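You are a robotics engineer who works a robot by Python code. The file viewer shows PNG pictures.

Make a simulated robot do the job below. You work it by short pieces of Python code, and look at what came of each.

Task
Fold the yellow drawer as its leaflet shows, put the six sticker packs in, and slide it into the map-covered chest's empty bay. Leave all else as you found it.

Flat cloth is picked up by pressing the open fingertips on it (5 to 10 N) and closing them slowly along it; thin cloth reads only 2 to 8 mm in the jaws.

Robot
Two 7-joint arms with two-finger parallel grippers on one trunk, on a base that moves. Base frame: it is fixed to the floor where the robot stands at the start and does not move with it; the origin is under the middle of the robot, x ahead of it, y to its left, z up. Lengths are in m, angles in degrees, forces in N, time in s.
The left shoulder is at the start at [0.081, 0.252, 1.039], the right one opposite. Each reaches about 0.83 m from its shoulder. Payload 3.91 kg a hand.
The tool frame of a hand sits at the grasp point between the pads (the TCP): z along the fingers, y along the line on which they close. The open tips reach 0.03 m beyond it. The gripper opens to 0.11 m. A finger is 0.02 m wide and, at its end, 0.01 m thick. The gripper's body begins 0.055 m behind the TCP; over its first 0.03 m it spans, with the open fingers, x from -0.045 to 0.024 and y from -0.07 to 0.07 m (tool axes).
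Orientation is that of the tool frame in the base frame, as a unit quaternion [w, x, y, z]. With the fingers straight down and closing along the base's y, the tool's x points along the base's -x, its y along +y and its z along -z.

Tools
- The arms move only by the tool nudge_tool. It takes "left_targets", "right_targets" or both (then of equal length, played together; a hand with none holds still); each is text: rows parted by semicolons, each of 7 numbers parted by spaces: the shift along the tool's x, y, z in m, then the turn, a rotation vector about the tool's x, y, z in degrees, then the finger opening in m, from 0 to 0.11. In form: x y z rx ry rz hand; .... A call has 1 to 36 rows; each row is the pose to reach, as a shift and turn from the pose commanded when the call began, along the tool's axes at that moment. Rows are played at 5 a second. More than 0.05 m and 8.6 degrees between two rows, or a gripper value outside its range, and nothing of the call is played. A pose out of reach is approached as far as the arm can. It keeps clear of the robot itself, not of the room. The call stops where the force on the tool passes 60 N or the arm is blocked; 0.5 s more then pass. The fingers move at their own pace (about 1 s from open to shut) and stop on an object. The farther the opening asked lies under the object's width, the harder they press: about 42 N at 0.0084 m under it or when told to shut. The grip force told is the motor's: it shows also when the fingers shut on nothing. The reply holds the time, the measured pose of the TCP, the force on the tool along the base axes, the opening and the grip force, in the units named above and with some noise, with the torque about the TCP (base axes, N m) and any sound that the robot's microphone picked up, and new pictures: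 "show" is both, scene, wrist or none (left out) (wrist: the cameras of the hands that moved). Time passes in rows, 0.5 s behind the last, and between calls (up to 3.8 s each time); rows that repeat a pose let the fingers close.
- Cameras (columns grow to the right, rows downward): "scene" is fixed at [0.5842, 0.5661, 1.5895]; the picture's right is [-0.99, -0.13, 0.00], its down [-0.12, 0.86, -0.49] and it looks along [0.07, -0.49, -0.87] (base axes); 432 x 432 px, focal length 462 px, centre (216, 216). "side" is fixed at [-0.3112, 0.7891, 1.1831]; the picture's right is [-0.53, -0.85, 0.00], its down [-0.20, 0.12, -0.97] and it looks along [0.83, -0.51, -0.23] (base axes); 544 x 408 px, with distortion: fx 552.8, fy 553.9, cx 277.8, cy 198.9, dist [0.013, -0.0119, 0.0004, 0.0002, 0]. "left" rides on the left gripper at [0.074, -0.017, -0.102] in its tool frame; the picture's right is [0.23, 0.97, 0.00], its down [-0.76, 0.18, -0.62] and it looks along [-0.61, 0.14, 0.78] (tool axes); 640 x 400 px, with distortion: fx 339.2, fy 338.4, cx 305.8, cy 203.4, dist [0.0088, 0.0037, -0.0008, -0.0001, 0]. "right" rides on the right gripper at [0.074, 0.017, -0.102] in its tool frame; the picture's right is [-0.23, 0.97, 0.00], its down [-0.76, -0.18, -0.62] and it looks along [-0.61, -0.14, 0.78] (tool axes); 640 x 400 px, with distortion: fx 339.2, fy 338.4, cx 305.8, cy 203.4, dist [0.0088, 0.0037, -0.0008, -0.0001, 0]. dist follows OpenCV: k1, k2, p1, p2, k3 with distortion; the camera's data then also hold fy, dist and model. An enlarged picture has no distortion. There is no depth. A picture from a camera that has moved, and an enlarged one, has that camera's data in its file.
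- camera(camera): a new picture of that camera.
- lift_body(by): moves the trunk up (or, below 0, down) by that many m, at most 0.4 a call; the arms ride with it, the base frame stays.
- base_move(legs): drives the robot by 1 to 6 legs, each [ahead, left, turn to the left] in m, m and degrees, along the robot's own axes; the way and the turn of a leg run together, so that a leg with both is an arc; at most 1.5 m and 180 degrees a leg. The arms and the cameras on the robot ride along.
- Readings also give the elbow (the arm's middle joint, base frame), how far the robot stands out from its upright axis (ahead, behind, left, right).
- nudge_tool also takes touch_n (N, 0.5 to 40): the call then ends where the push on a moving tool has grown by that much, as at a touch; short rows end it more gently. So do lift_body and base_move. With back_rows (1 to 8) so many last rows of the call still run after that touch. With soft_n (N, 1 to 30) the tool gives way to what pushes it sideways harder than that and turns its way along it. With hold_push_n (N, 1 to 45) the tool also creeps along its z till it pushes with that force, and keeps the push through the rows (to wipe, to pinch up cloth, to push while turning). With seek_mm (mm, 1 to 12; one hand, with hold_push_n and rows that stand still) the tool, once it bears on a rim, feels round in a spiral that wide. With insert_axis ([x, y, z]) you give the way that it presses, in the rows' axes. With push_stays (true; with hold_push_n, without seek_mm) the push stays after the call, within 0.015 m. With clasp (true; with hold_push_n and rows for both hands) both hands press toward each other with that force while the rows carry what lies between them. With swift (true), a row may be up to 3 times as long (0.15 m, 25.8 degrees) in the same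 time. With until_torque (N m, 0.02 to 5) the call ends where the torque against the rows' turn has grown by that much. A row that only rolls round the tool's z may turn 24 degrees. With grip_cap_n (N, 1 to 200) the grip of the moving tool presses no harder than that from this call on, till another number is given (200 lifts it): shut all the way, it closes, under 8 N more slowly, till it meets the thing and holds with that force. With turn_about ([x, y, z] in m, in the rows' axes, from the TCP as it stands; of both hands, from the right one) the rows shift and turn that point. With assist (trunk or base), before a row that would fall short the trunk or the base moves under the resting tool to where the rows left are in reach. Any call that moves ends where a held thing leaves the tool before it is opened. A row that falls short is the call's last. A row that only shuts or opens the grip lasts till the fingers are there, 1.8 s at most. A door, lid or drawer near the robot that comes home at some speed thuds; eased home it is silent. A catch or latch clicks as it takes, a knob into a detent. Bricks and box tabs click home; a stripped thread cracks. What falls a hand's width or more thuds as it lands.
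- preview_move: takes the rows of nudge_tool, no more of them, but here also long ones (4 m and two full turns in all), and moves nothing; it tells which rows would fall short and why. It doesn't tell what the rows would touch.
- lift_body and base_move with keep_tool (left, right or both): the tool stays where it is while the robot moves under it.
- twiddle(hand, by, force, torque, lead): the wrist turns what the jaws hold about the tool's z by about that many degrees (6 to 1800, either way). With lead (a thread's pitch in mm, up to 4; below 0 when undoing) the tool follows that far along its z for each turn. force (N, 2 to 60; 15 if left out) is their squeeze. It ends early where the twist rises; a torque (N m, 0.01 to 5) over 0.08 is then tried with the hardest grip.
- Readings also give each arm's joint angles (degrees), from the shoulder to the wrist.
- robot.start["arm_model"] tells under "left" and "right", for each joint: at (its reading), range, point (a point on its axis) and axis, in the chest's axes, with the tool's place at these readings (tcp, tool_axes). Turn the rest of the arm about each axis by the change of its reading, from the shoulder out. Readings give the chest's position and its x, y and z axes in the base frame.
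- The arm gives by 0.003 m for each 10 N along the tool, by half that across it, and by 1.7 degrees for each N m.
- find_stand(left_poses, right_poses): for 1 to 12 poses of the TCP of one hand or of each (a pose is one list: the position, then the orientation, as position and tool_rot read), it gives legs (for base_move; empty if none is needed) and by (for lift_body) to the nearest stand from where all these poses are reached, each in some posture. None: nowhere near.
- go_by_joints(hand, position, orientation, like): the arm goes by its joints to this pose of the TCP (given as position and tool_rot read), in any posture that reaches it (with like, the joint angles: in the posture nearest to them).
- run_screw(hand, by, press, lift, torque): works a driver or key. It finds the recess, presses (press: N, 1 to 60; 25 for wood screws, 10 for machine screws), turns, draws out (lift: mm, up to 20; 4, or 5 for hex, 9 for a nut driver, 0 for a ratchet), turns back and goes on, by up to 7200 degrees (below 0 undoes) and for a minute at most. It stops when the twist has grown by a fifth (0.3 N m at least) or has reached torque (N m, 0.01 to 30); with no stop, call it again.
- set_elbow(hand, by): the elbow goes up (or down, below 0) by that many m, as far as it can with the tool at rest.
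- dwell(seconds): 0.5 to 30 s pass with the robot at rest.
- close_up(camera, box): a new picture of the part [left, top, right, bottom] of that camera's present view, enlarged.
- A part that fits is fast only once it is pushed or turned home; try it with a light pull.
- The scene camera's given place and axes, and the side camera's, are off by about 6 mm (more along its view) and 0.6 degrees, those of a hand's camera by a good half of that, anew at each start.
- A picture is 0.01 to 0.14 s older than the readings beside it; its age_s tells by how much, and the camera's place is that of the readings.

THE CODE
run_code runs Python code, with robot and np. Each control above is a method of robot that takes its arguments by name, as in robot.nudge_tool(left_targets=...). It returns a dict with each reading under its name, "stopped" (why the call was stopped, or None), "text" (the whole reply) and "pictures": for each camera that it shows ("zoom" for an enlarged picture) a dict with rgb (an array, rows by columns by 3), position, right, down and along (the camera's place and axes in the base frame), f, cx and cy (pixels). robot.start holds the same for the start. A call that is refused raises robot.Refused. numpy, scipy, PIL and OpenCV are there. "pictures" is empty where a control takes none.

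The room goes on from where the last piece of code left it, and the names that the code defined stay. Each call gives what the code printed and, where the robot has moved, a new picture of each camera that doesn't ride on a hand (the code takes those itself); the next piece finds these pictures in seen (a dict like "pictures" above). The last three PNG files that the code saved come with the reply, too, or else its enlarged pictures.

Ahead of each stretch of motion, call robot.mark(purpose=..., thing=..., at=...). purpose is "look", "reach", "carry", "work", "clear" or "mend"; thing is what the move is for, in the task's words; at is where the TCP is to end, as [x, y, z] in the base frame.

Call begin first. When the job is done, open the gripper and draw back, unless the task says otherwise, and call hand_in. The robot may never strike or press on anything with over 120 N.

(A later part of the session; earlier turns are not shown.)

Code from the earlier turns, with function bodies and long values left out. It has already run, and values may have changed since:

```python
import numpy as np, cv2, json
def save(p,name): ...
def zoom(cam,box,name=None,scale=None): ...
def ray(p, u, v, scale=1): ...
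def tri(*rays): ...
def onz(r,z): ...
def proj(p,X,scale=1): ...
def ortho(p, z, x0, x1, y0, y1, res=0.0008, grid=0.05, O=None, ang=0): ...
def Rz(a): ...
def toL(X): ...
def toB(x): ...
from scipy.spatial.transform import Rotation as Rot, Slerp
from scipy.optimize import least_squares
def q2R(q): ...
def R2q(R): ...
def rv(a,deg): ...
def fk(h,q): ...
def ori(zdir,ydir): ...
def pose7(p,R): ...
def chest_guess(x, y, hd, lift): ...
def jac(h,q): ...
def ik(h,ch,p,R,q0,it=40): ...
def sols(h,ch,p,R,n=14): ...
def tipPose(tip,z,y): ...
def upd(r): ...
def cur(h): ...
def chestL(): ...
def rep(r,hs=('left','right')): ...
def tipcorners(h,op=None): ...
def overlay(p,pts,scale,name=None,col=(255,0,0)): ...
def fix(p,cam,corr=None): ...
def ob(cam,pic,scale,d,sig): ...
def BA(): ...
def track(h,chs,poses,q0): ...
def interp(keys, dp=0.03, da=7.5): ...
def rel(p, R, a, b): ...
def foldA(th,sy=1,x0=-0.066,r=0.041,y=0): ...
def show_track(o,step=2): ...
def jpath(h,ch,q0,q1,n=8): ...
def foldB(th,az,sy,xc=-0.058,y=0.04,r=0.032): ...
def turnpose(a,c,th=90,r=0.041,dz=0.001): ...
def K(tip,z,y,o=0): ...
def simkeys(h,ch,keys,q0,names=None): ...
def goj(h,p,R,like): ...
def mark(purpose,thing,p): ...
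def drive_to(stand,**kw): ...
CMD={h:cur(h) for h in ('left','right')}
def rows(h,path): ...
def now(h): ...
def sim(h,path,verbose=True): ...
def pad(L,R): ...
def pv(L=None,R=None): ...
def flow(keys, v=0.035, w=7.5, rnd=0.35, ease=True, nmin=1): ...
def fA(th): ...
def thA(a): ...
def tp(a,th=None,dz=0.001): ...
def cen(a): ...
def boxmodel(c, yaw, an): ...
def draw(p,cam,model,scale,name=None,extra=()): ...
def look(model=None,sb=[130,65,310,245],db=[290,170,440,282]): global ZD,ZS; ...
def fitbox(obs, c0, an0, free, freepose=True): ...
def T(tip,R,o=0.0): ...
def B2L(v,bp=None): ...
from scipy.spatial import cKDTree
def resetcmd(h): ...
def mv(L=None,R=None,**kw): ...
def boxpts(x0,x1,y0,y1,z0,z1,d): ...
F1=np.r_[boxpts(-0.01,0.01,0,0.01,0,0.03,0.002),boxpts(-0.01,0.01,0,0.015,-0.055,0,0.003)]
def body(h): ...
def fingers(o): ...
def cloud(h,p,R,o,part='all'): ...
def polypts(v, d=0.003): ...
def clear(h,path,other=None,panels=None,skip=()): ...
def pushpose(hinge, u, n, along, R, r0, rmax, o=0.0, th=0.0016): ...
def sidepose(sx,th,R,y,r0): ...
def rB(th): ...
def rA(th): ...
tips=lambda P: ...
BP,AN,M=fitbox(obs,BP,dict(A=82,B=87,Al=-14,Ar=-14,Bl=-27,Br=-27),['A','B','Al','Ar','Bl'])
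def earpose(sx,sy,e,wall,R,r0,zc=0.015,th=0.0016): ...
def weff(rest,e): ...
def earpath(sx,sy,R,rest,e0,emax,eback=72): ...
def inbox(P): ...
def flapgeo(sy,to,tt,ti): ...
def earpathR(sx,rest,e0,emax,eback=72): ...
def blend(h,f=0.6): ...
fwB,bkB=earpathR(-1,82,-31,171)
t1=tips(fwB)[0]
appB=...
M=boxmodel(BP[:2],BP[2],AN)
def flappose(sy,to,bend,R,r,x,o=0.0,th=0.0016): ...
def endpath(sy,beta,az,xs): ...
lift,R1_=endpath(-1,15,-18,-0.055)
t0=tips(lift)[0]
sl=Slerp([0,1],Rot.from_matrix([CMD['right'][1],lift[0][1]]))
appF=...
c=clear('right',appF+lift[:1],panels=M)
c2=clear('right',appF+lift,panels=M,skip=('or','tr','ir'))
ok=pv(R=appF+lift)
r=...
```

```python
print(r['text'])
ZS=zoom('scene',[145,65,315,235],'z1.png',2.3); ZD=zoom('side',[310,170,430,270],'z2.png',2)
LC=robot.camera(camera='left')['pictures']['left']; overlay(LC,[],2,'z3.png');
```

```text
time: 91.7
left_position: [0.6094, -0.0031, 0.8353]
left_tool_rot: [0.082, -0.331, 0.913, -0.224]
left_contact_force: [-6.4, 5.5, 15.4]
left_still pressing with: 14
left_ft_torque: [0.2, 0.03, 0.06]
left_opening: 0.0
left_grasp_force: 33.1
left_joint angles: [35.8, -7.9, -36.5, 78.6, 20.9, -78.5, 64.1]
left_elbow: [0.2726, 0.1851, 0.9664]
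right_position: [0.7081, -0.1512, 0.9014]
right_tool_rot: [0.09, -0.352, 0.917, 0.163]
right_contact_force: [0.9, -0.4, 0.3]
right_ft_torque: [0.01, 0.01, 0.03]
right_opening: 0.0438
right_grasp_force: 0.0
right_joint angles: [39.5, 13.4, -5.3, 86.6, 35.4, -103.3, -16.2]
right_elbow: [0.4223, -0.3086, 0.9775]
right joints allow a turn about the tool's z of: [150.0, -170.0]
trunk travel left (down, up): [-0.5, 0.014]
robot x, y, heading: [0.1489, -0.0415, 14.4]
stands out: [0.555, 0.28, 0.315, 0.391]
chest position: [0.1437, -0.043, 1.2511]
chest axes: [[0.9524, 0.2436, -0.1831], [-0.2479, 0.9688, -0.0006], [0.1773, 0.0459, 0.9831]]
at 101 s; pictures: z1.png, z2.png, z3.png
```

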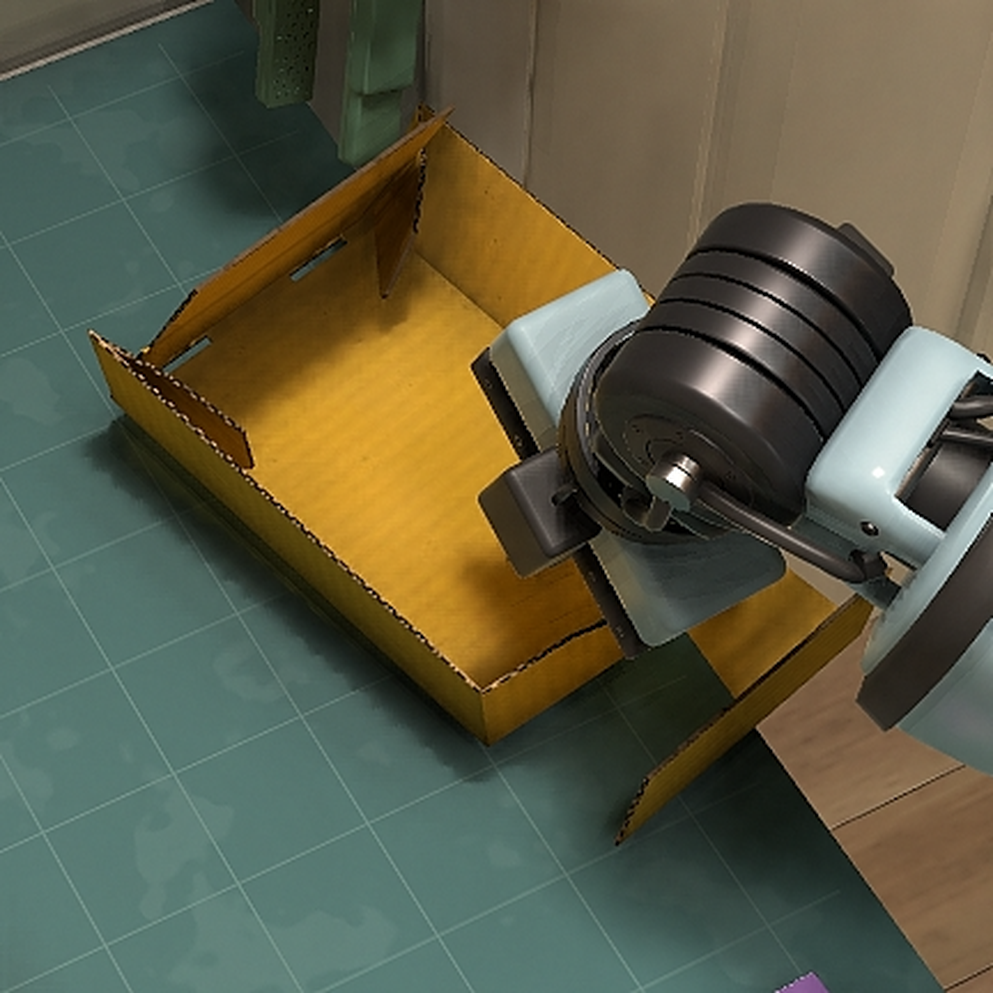

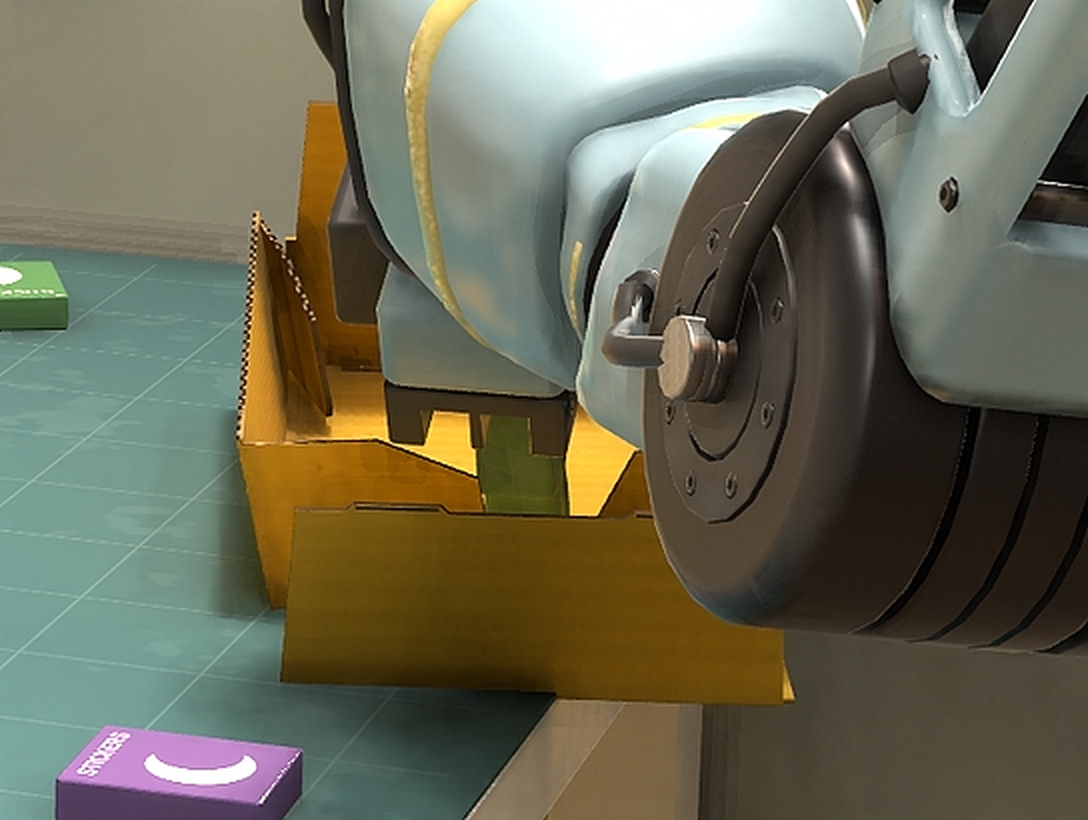

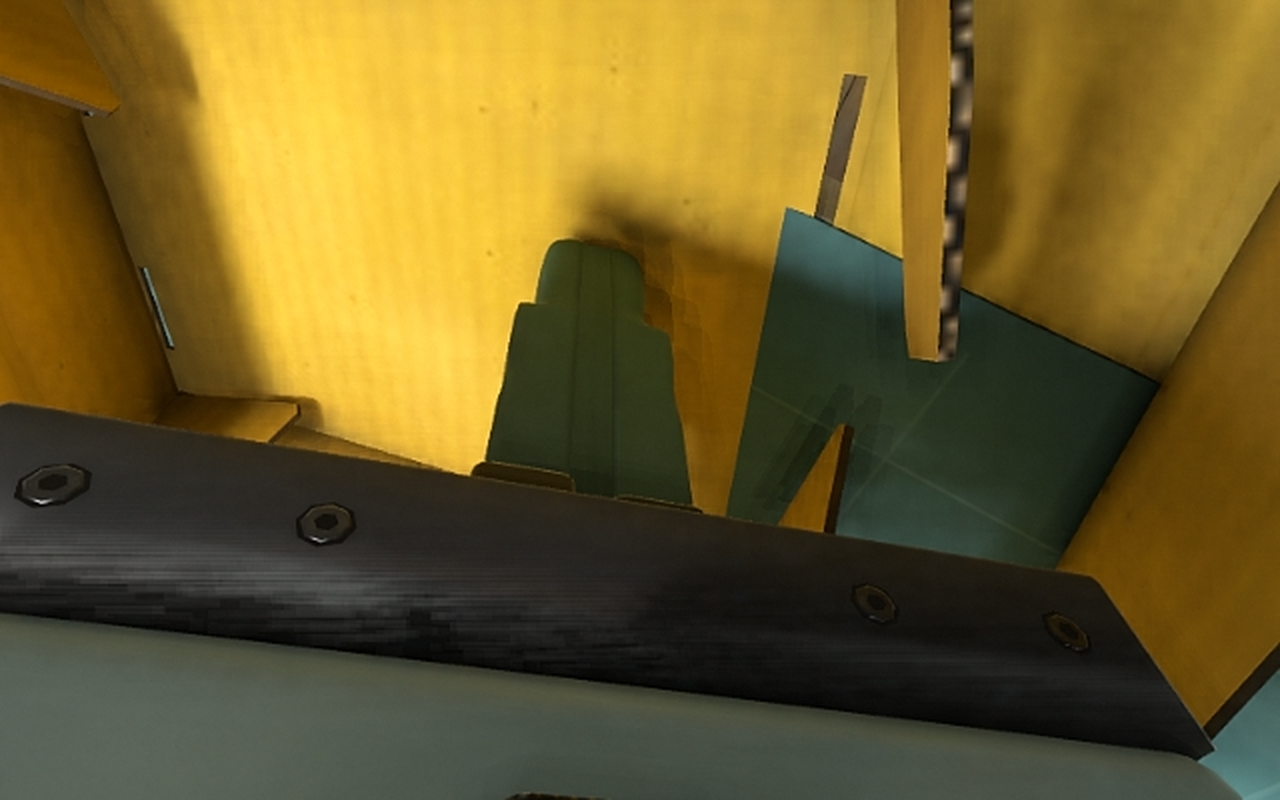

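```python
def boxmodel6(x,an):
    m=boxmodel([0,0],0,an); Q=Rz(x[2])@Rot.from_euler('xy',x[4:6],degrees=True).as_matrix()
    return {k:v@Q.T+np.array([x[0],x[1],x[3]]) for k,v in m.items()}
def fit6(obs,x0,an0,free):
    fx={}
    def build(x):
        an=dict(an0); an.update(zip(free,x[6:])); return boxmodel6(x[:6],an),an
    def res(x):
        m,_=build(x); out=[]
        for cam,pic,s,k,i,uv in obs:
            if id(pic) not in fx: fx[id(pic)]=fix(pic,cam)
            X=m[k][list(i)].mean(0) if isinstance(i,tuple) else m[k][i]
            out+=list((proj(fx[id(pic)],toB(X),s)[0]-uv)*(0.3 if cam in('left','right') else 1))
        return np.array(out)
    s=least_squares(res,np.r_[x0,[an0[k] for k in free]],x_scale=np.r_[0.001,0.001,1,0.001,1,1,np.ones(len(free))],loss='soft_l1',f_scale=4); m,an=build(s.x)
    print('x',s.x[:6],{k:round(float(v),1) for k,v in an.items()},'res',s.fun.round(0)); return s.x[:6],an,m
obs=[('scene',ZS,2.3,'A',2,(92,331)),('scene',ZS,2.3,'A',3,(111,400)),('scene',ZS,2.3,'A',1,(483,693)),('scene',ZS,2.3,'A',0,(488,743)),('scene',ZS,2.3,'B',2,(424,104)),('scene',ZS,2.3,'slot-1-1',(0,3),(292,278)),('scene',ZS,2.3,'slot-1-1',(1,2),(346,241)),('scene',ZS,2.3,'slot1-1',(0,3),(211,339)),
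('scene',ZS,2.3,'ir',1,(192,291)),('scene',ZS,2.3,'ir',2,(452,110)),('scene',ZS,2.3,'Ar',3,(246,436)),('scene',ZS,2.3,'Br',2,(384,297)),('scene',ZS,2.3,'il',1,(646,779)),('scene',ZS,2.3,'il',0,(618,845)),
('side',ZD,2,'A',2,(255,212)),('side',ZD,2,'A',1,(239,444)),('side',ZD,2,'A',0,(273,607)),('side',ZD,2,'ir',1,(309,103)),('side',ZD,2,'il',1,(297,510)),('side',ZD,2,'il',0,(283,681)),('side',ZD,2,'il',3,(784,702)),('side',ZD,2,'Ar',2,(329,415)),
('left',LC,2,'slot-11',(1,2),(855,75)),('left',LC,2,'slot1-1',(1,2),(171,348)),('left',LC,2,'slot1-1',(0,3),(143,268))]
X6,AN6,M6=fit6(obs,np.array([-0.065,-0.005,16,0,-3,0]),dict(AN,Ar=160,Br=140,ol=3,tl=55,il=55,**{'or':105,'tr':5,'ir':5}),['A','B','Ar','Br','or','tr','ir','ol','tl','il'])
for k in ('base','ol','tl','il'): print(k,M6[k].round(4))
draw(ZS,'scene',M6,2.3,'z1.png'); draw(ZD,'side',M6,2,'z2.png'); draw(LC,'left',M6,2,'z3.png');
```

```text
x [-0.0573 -0.0088 15.3329  0.005  -5.2065  0.0881] {'A': 78.5, 'B': 64.0, 'Al': 85.0, 'Ar': 166.5, 'Bl': 86.0, 'Br': 134.0, 'ol': 5.4, 'tl': 19.9, 'il': 61.3, 'or': 101.9, 'tr': 26.3, 'ir': -5.6} res [-2.  1.  6.  1. -3. -1.  1.  4. -1. -1. -1.  3. -1.  0.  0. -0.  2. -0. -1. -2. -1. -0.  0. -1.  3. -1. -3.  1.  1. -1.  2. -3.  3. 10. -0.  1. -0.
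 -2. -3.  3. -1. -1. -0. -3.  2. -1. -0.  1. -1. -1.]
base [[-0.0206  0.1052 -0.0026]
 [-0.147   0.0705 -0.0024]
 [-0.094  -0.1225  0.0158]
 [ 0.0323 -0.0879  0.0156]]
ol [[-0.0197  0.1054 -0.0026]
 [-0.0336  0.1561 -0.0024]
 [-0.1618  0.1209 -0.0022]
 [-0.1479  0.0703 -0.0024]]
tl [[-0.036   0.1554 -0.0024]
 [-0.0376  0.1593 -0.0009]
 [-0.16    0.1258 -0.0007]
 [-0.1594  0.1216 -0.0022]]
il [[-0.0376  0.1593 -0.0009]
 [-0.0425  0.1657  0.0486]
 [-0.1589  0.1338  0.0487]
 [-0.16    0.1258 -0.0007]]
at 101 s; pictures: z1.png, z2.png, z3.png
```

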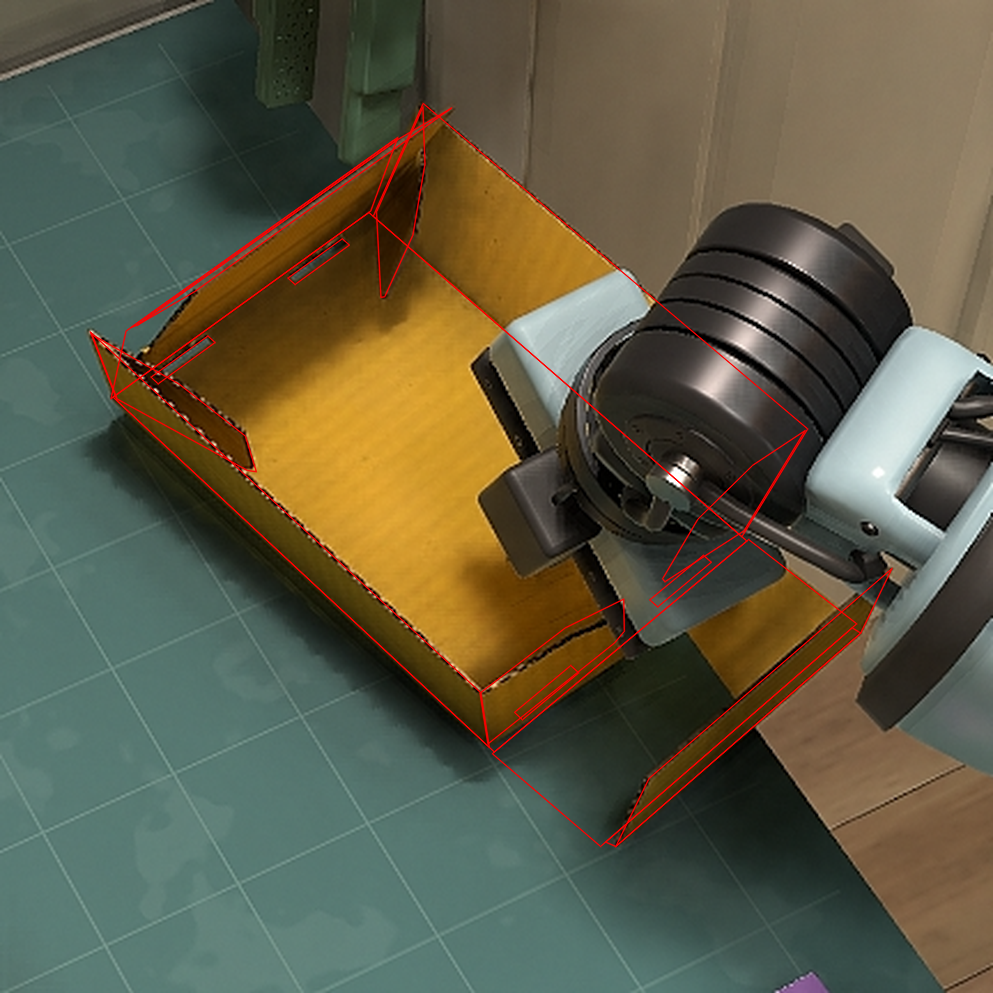

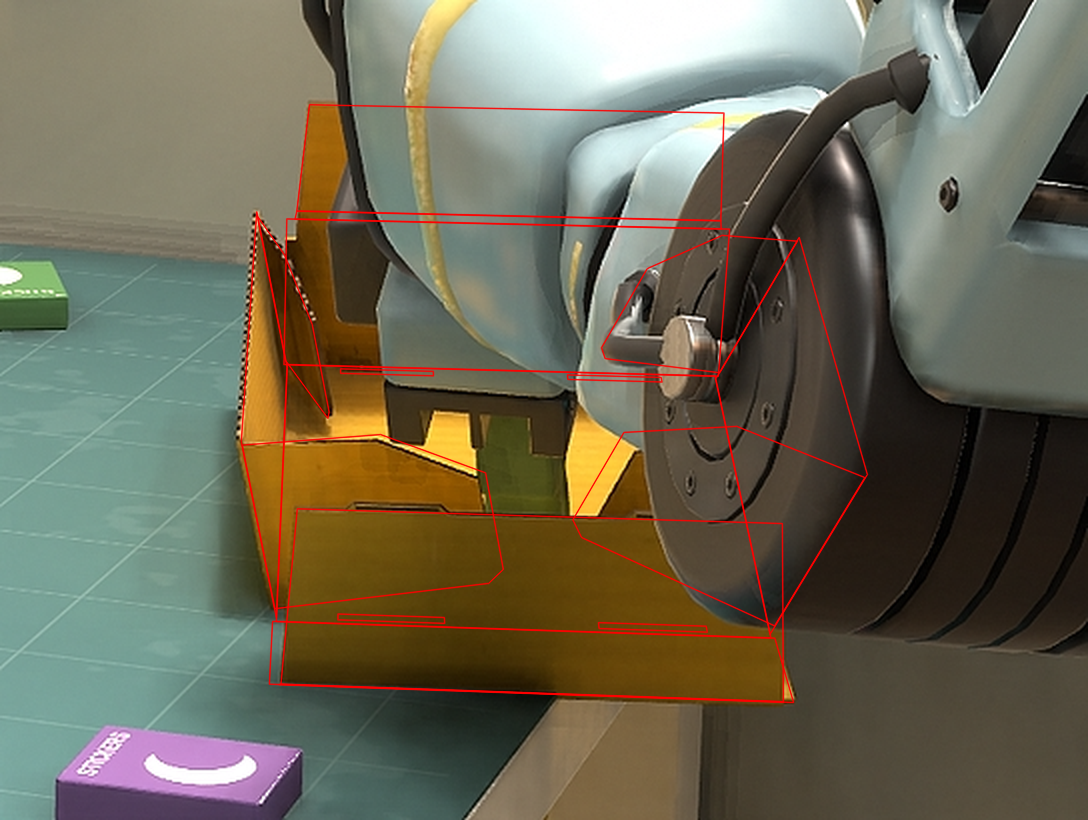

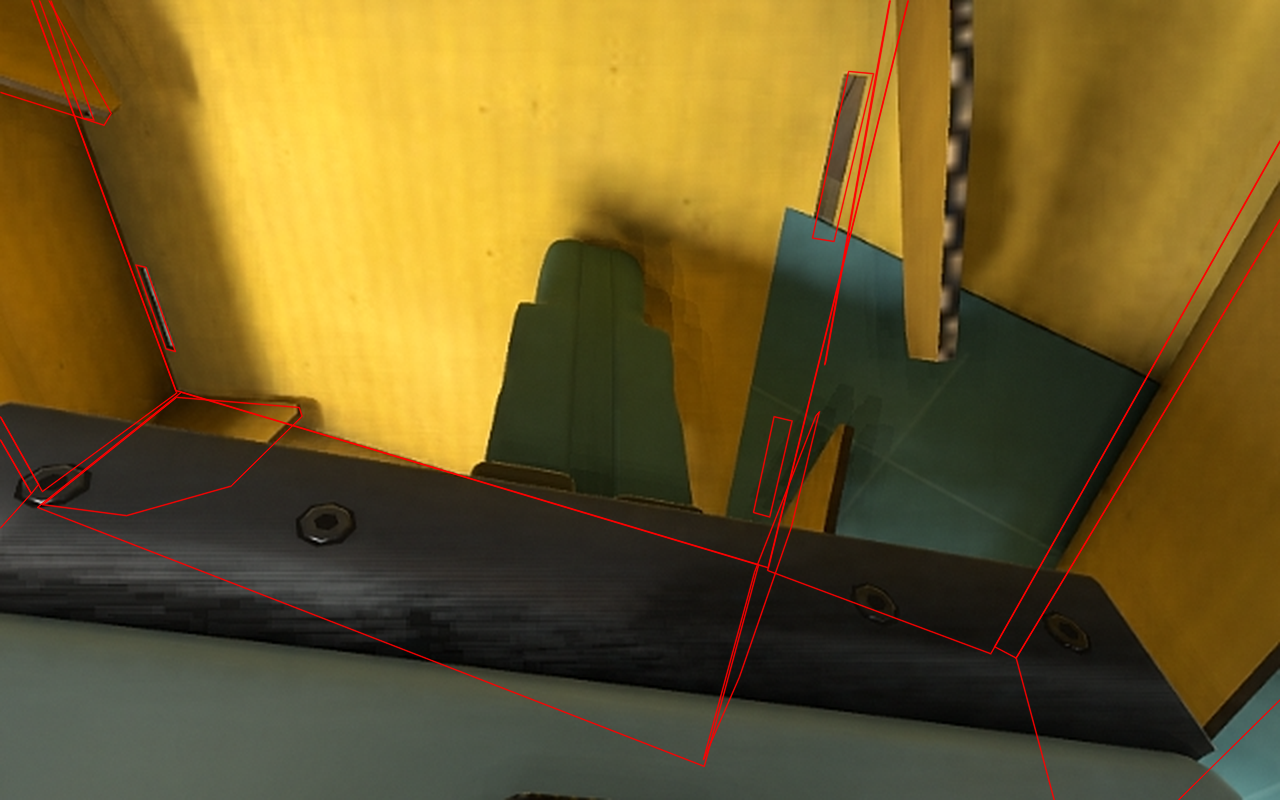

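```python
def setbox(x):
    global BP,QB,TB
    x=np.r_[x,0,0,0][:6] if len(x)==3 else np.array(x); BP=x[:3].copy(); QB=Rz(x[2])@Rot.from_euler('xy',x[4:6],degrees=True).as_matrix(); TB=np.array([x[0],x[1],x[3]])
def B2L(v): return QB@np.asarray(v,float)+TB
def inbox(P): return (np.array(P)-TB)@QB
setbox(X6); blend('right')
tipR=CMD['right'][0]+0.03*CMD['right'][1][:,2]; print(tipR,inbox(tipR))
Rend=Rz(3)@ori([1.0,-0.22,-1],[0,1,0]); sl=Slerp([0,1],Rot.from_matrix([CMD['right'][1],Rend]))
way=[((-0.035,-0.108,0.066),0.03,0.03),((-0.036,-0.112,0.070),0.12,0.012),((-0.038,-0.122,0.071),0.24,0.0),((-0.04,-0.135,0.067),0.38,0.0),((-0.042,-0.148,0.06),0.53,0.0),((-0.044,-0.159,0.05),0.68,0.0),((-0.046,-0.168,0.038),0.84,0.0),((-0.05,-0.172,0.026),1.0,0.0)]
path=[T(B2L(w),sl(f).as_matrix(),o) for w,f,o in way]; print(tips(path).round(3))
c=clear('right',path)
Mr=boxmodel6(X6,dict(AN6,**{'or':48,'tr':3,'ir':3})); tr=cKDTree(np.r_[polypts(Mr['or']),polypts(Mr['ir'])]); print('gap to resting flap',tr.query(cloud('right',*path[-1]))[0].min())
if c['wall']>0.012 and pv(R=path):
    mark('mend','yellow drawer end wall',path[-1][0])
    r=mv(R=path); rep(r,('left',))
    ZS=zoom('scene',[145,65,315,235],'z1.png',2.3); ZD=zoom('side',[310,170,430,270],'z2.png',2)
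    LC=robot.camera(camera='left')['pictures']['left']; overlay(LC,[],2,'z3.png');
```

```text
[-0.0755 -0.1194  0.0721] [-0.0469 -0.1075  0.0575]
[[-0.064 -0.116  0.081]
 [-0.064 -0.12   0.085]
 [-0.063 -0.13   0.087]
 [-0.062 -0.143  0.084]
 [-0.06  -0.157  0.078]
 [-0.059 -0.169  0.069]
 [-0.058 -0.179  0.058]
 [-0.061 -0.185  0.047]]
clearance {'hand': 0.101, 'table': 0.038, 'wall': 0.025}
gap to resting flap 0.0015482516650805024
sim right 8 rows; end q [ 21.  13.  -0.  98.  22. -63. -20.] maxerr 0.0002 elbow y min -0.081 wrist y min -0.172 end elbow [-0.5  -0.05  0.13]
preview: every row is in reach
right off by [ 3.  -1.8 -0. ] mm 0.44 deg
t 108.5 stopped: None
right tcp [-0.079  -0.1832  0.0675] tip [-0.0579 -0.1868  0.0464] z [ 0.701 -0.12  -0.703] y [ 0.062  0.992 -0.109] 
    F [-0.2 -0.2  0.1] T [-0.02  0.02 -0.02] open 0.0 grip 25.8 elbow [-0.494 -0.051  0.13 ] q [21.5, 13.1, 0.0, 97.8, 22.1, -63.7, -20.0]
  | right joints allow a turn about the tool's z of: [70.0, -280.0]
t 108.5 stopped: None
left tcp [-0.0748  0.0514  0.0332] tip [-0.074   0.0377  0.0065] z [ 0.026 -0.456 -0.89 ] y [-0.057  0.888 -0.456] 
    F [-2.5  8.6 14. ] T [ 0.21 -0.05  0.11] open 0.0 grip 32.5 elbow [-0.235  0.4    0.16 ] q [35.9, -8.1, -36.3, 78.7, 20.7, -79.1, 64.2]
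  | right joints allow a turn about the tool's z of: [70.0, -280.0]
at 112 s; pictures: scene, side, z1.png, z2.png, z3.png
```

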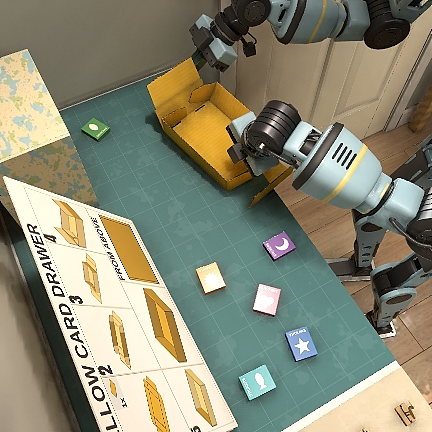

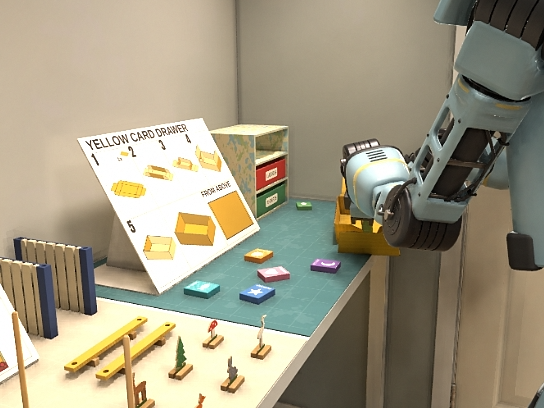

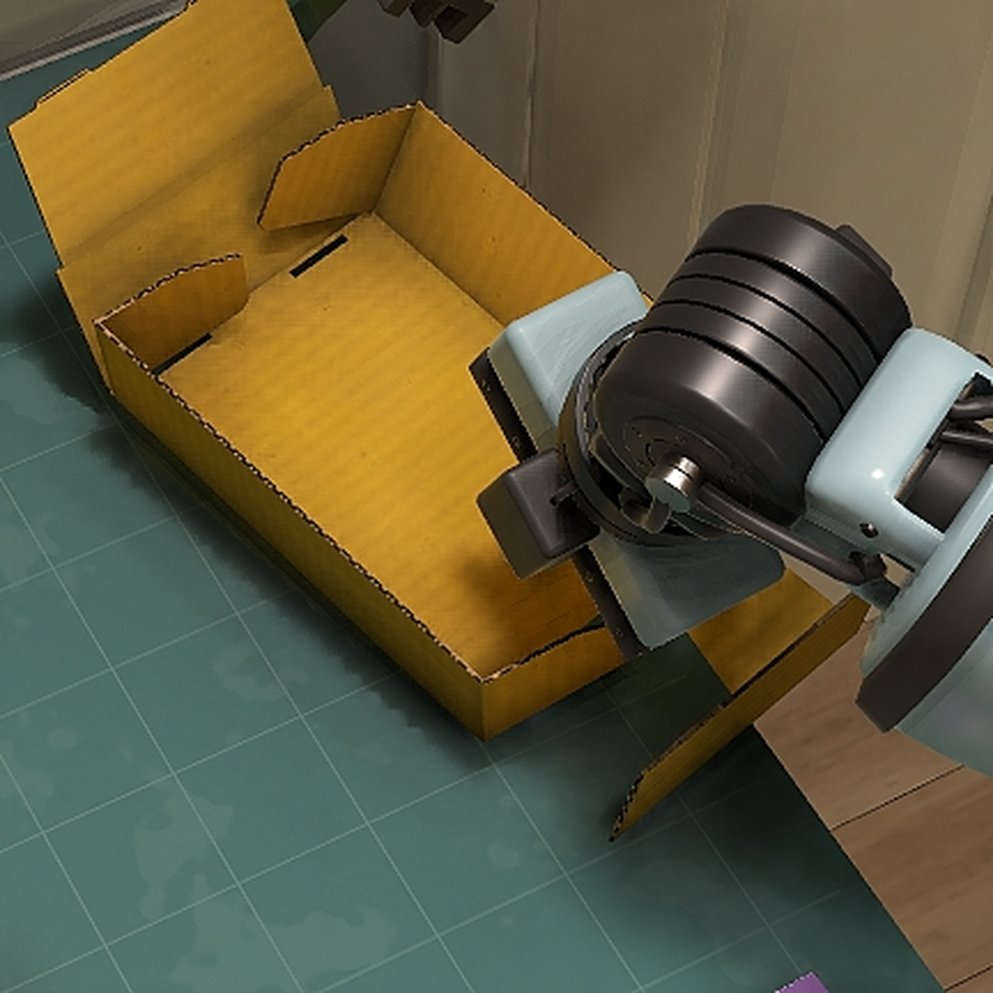

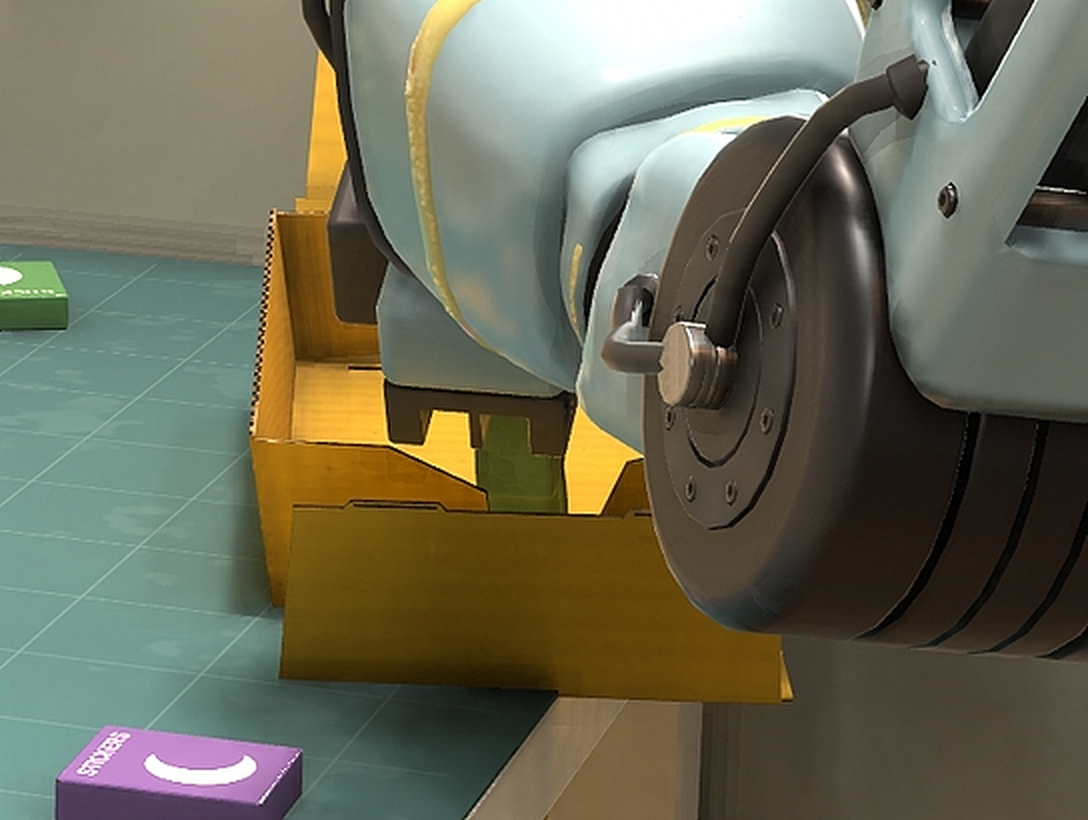

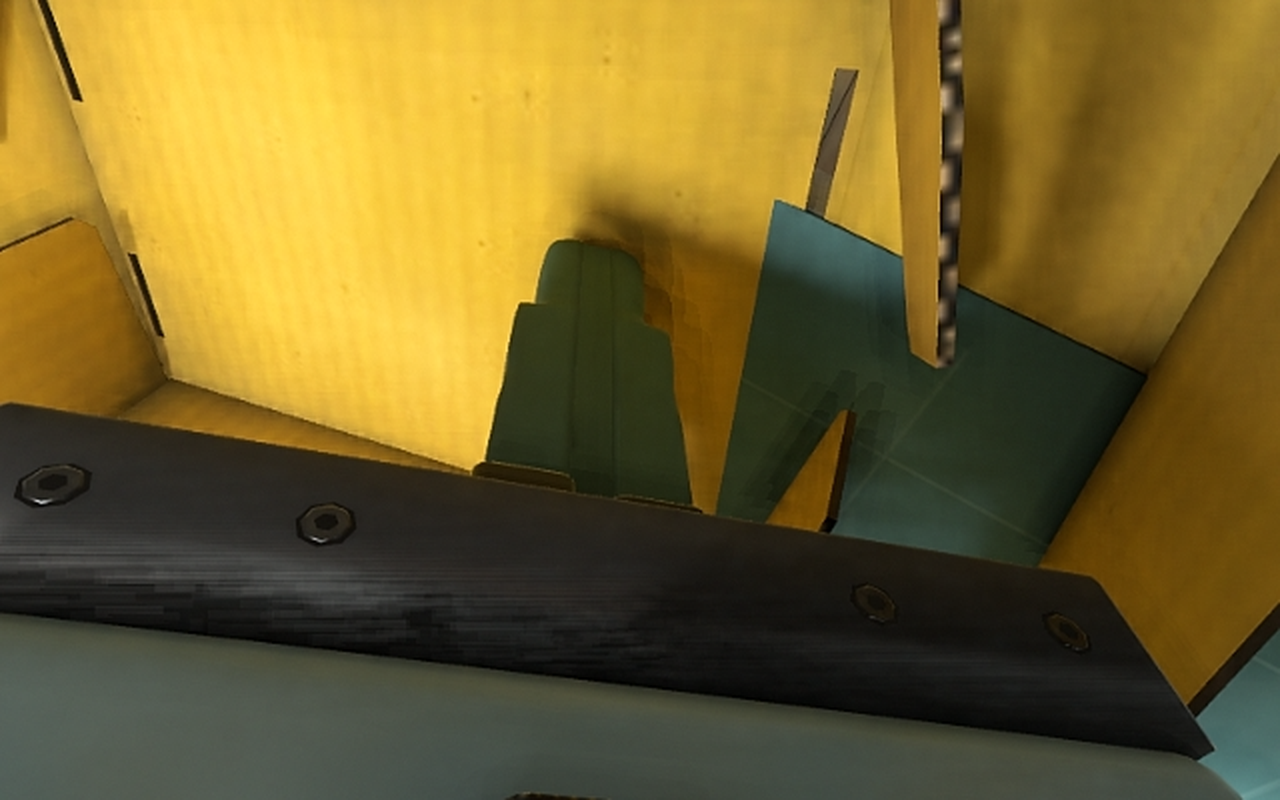

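```python
resetcmd('left'); p0,R0_=CMD['left']
path=[(p0+np.array([0,0.3*d,d]),R0_,0.0) for d in (0.001,0.0025,0.004,0.006,0.009,0.013,0.018,0.024,0.028)]
mark('mend','yellow drawer floor',path[-1][0])
r=mv(L=path); rep(r,('right',))
ZS=zoom('scene',[145,65,315,235],'z1.png',2.3); ZD=zoom('side',[310,170,430,270],'z2.png',2)
LC=robot.camera(camera='left')['pictures']['left']; overlay(LC,[],2,'z3.png');
```

```text
left off by [-0.9  0.9 -0.7] mm 0.25 deg
t 116.0 stopped: None
left tcp [-0.0753  0.0583  0.0562] tip [-0.0746  0.0445  0.0295] z [ 0.023 -0.458 -0.888] y [-0.058  0.887 -0.459] 
    F [-0.2 -0.1  0.4] T [-0.    0.01 -0.01] open 0.0 grip 32.3 elbow [-0.235  0.401  0.158] q [35.7, -7.3, -35.7, 83.8, 21.2, -83.5, 65.1]
  | left joints allow a turn about the tool's z of: [300.0, -10.0]
t 116.0 stopped: None
right tcp [-0.0803 -0.1836  0.0684] tip [-0.0592 -0.1871  0.0473] z [ 0.701 -0.116 -0.704] y [ 0.055  0.993 -0.109] 
    F [-0.4  0.1 -0.3] T [-0.02 -0.02  0.01] open 0.0 grip 26.7 elbow [-0.495 -0.051  0.135] q [21.6, 13.2, -0.1, 97.7, 22.2, -63.8, -20.1]
  | left joints allow a turn about the tool's z of: [300.0, -10.0]
at 119 s; pictures: scene, side, z1.png, z2.png, z3.png
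```

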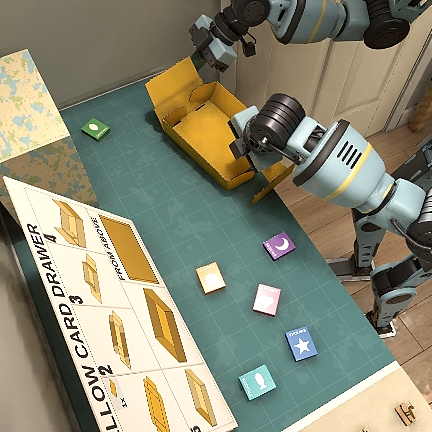

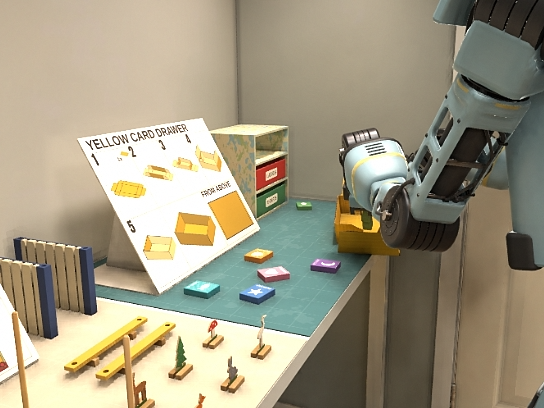

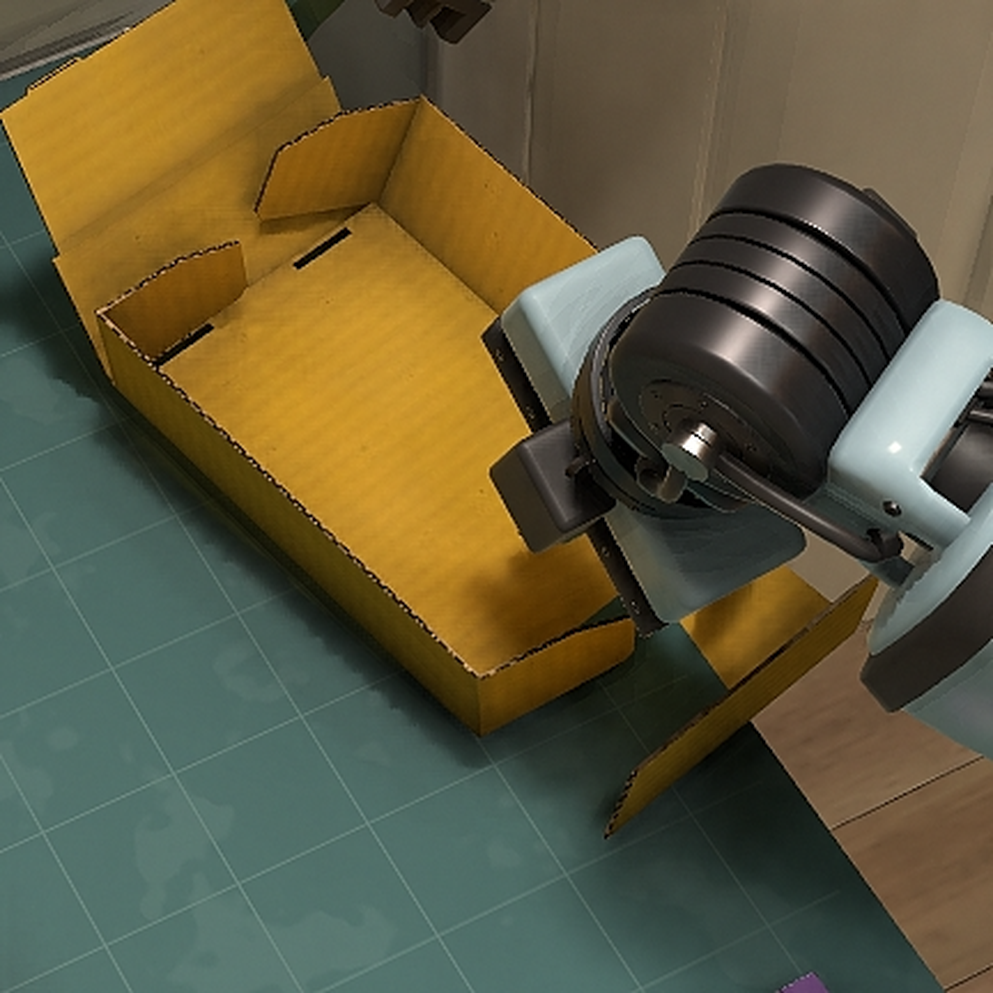

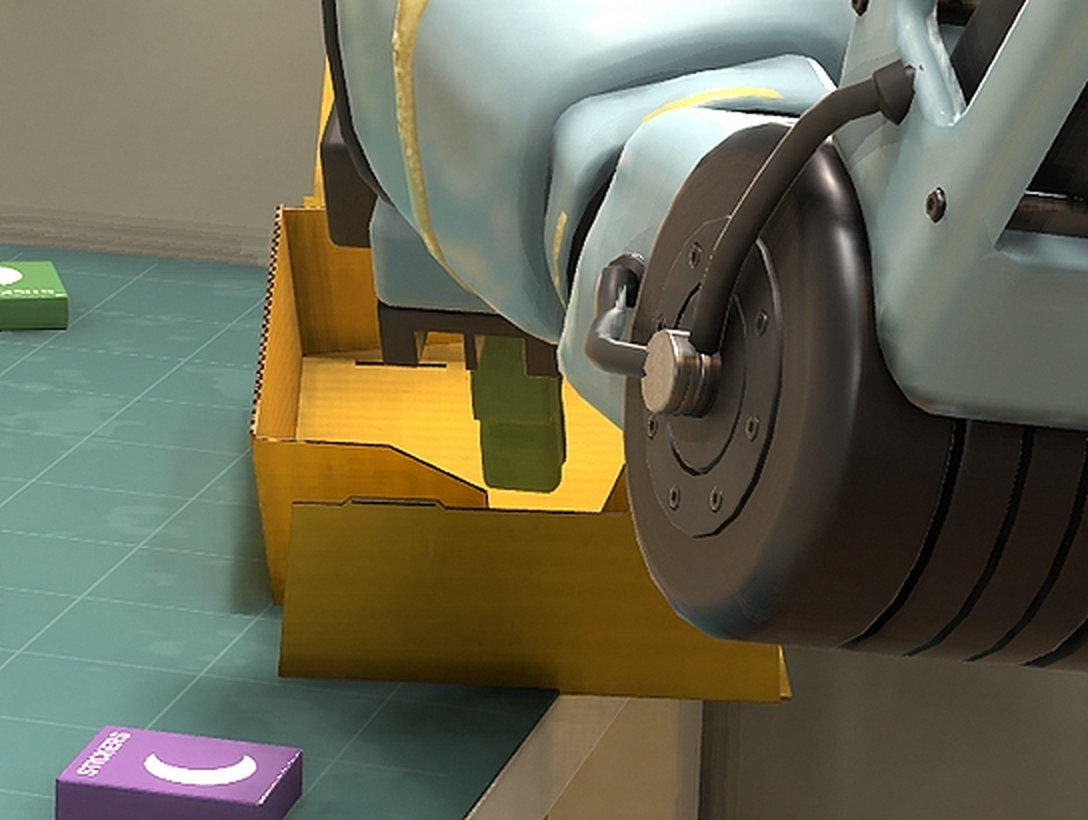

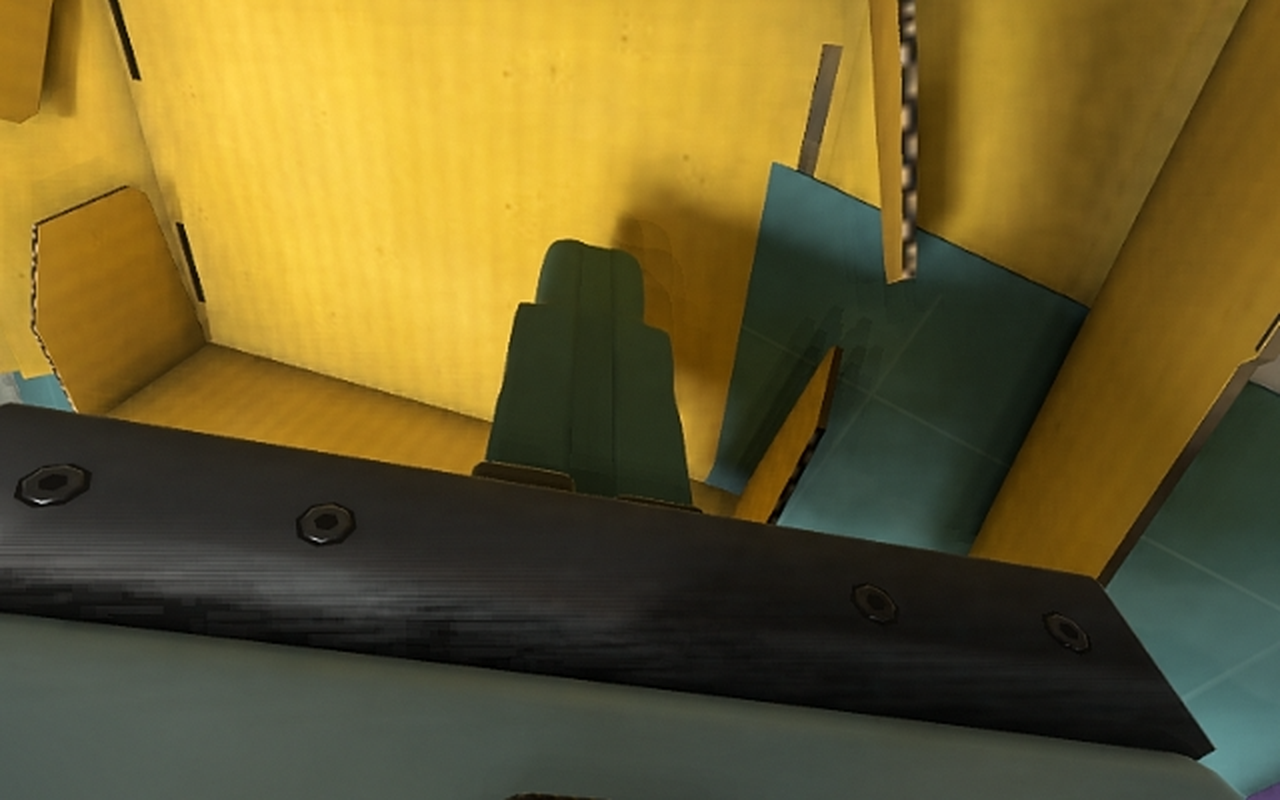

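```python
obs=[('scene',ZS,2.3,'A',2,(99,312)),('scene',ZS,2.3,'A',1,(479,676)),('scene',ZS,2.3,'A',0,(481,738)),('scene',ZS,2.3,'B',2,(423,96)),('scene',ZS,2.3,'B',3,(376,203)),('scene',ZS,2.3,'slot-1-1',(0,3),(296,267)),('scene',ZS,2.3,'slot-1-1',(1,2),(350,230)),('scene',ZS,2.3,'slot1-1',(0,3),(214,327)),
('scene',ZS,2.3,'ir',1,(0,116)),('scene',ZS,2.3,'or',2,(327,77)),('scene',ZS,2.3,'or',1,(53,258)),('scene',ZS,2.3,'Ar',3,(239,243)),('scene',ZS,2.3,'Br',3,(277,155)),('scene',ZS,2.3,'il',1,(634,769)),('scene',ZS,2.3,'il',0,(607,837)),('scene',ZS,2.3,'il',2,(876,577)),('scene',ZS,2.3,'Al',3,(634,619)),
('side',ZD,2,'A',2,(279,207)),('side',ZD,2,'A',1,(252,435)),('side',ZD,2,'A',0,(274,603)),('side',ZD,2,'il',1,(294,505)),('side',ZD,2,'il',0,(280,675)),('side',ZD,2,'il',3,(780,699)),
('left',LC,2,'slot-11',(1,2),(833,45)),('left',LC,2,'slot1-1',(1,2),(201,301)),('left',LC,2,'slot1-1',(0,3),(181,224))]
X6,AN6,M6=fit6(obs,X6,dict(AN6,Ar=87,Br=87,**{'or':48,'tr':3,'ir':3}),['A','B','Ar','Br','Al','or','ir','ol','tl','il']); setbox(X6)
print(M6['il'].round(4),M6['ol'].round(4))
v=M6['il']; up=(v[1]+v[2]-v[0]-v[3]); up/=np.linalg.norm(up); al=(v[0]-v[3]); al/=np.linalg.norm(al); nrm=np.cross(up,al)
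RP=ori(-up+0.08*al,nrm); print(up,al,nrm)
g=(v[0]+v[3])/2+al*0.028+up*0.014+nrm*0.0008; print(g)
sl=Slerp([0,1],Rot.from_matrix([CMD['left'][1],RP]))
path=flow([now('left'),T([-0.076,0.07,0.078],sl(0.3).as_matrix(),0.01),T(g+up*0.068-nrm*0.015,sl(0.85).as_matrix(),0.036),T(g+up*0.045,RP,0.036),T(g,RP,0.03)],v=0.028,rnd=0.3)
c=clear('left',path,panels=M6)
mark('mend','yellow drawer end flap',path[-1][0])
if min(c['il'],c['Al'],c.get('Bl',1))>0.003 and pv(L=path):
    r=mv(L=path); LC=robot.camera(camera='left')['pictures']['left']; draw(LC,'left',M6,2,'z3.png');
```

```text
x [-0.0588 -0.0125 14.174   0.0057 -5.2177  0.1905] {'A': 81.6, 'B': 68.1, 'Al': 74.7, 'Ar': 93.6, 'Bl': 86.0, 'Br': 80.8, 'ol': 2.5, 'tl': 46.1, 'il': 38.2, 'or': 55.2, 'tr': 3.0, 'ir': -4.4} res [ -3.  -0.  -2.   1.  -0.  -1.  -1.  -1.   2.   3.  -2.   3.  -0.   1.  -1.  -1.   0.  -2.  -0.  -0.  -0.   2.   2.  -2.   0.  -0.  -0.   1.  -5.
   1.   6. -12.   5.  -2.   0.  -2.   1.  -2.   4.   7.  -1.  -1.  -2.   4.  -1.  -0.   2.  -0.   0.   1.  -1.  -1.]
[[-0.0354  0.1542 -0.0014]
 [-0.0401  0.1606  0.048 ]
 [-0.1571  0.131   0.0485]
 [-0.1585  0.1231 -0.001 ]] [[-0.0189  0.101  -0.0021]
 [-0.0317  0.1518 -0.0045]
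 [-0.1607  0.1192 -0.0041]
 [-0.1478  0.0684 -0.0016]]
[-0.0326  0.1425  0.9893] [ 0.9696  0.2449 -0.0033] [-0.2427  0.959  -0.1462]
[-0.0705  0.1483  0.0124]
clearance {'hand': 0.129, 'table': 0.008, 'base': 0.029, 'Al': 0.017, 'Bl': 0.022, 'ol': 0.018, 'tl': 0.019, 'il': 0.014}
sim left 8 rows; end q [  33.   -1.  -39.   93.   11. -102.   78.] maxerr 0.0002 elbow y min 0.402 wrist y min 0.146 end elbow [-0.23  0.44  0.15]
preview: every row is in reach
left off by [-2.4  1.3 -0.1] mm 0.31 deg
t 123.0 stopped: None
left tcp [-0.0762  0.1533  0.0419] tip [-0.073   0.1495  0.0123] z [ 0.108 -0.126 -0.986] y [-0.246  0.958 -0.149] 
    F [ 1.   0.2 -0.9] T [-0.01  0.02 -0.04] open 0.0304 grip 0.1 elbow [-0.232  0.439  0.148] q [32.4, -1.6, -38.4, 93.1, 10.7, -101.7, 77.5]
  | left joints allow a turn about the tool's z of: [300.0, -30.0]
at 124 s; pictures: scene, side, z3.png
```

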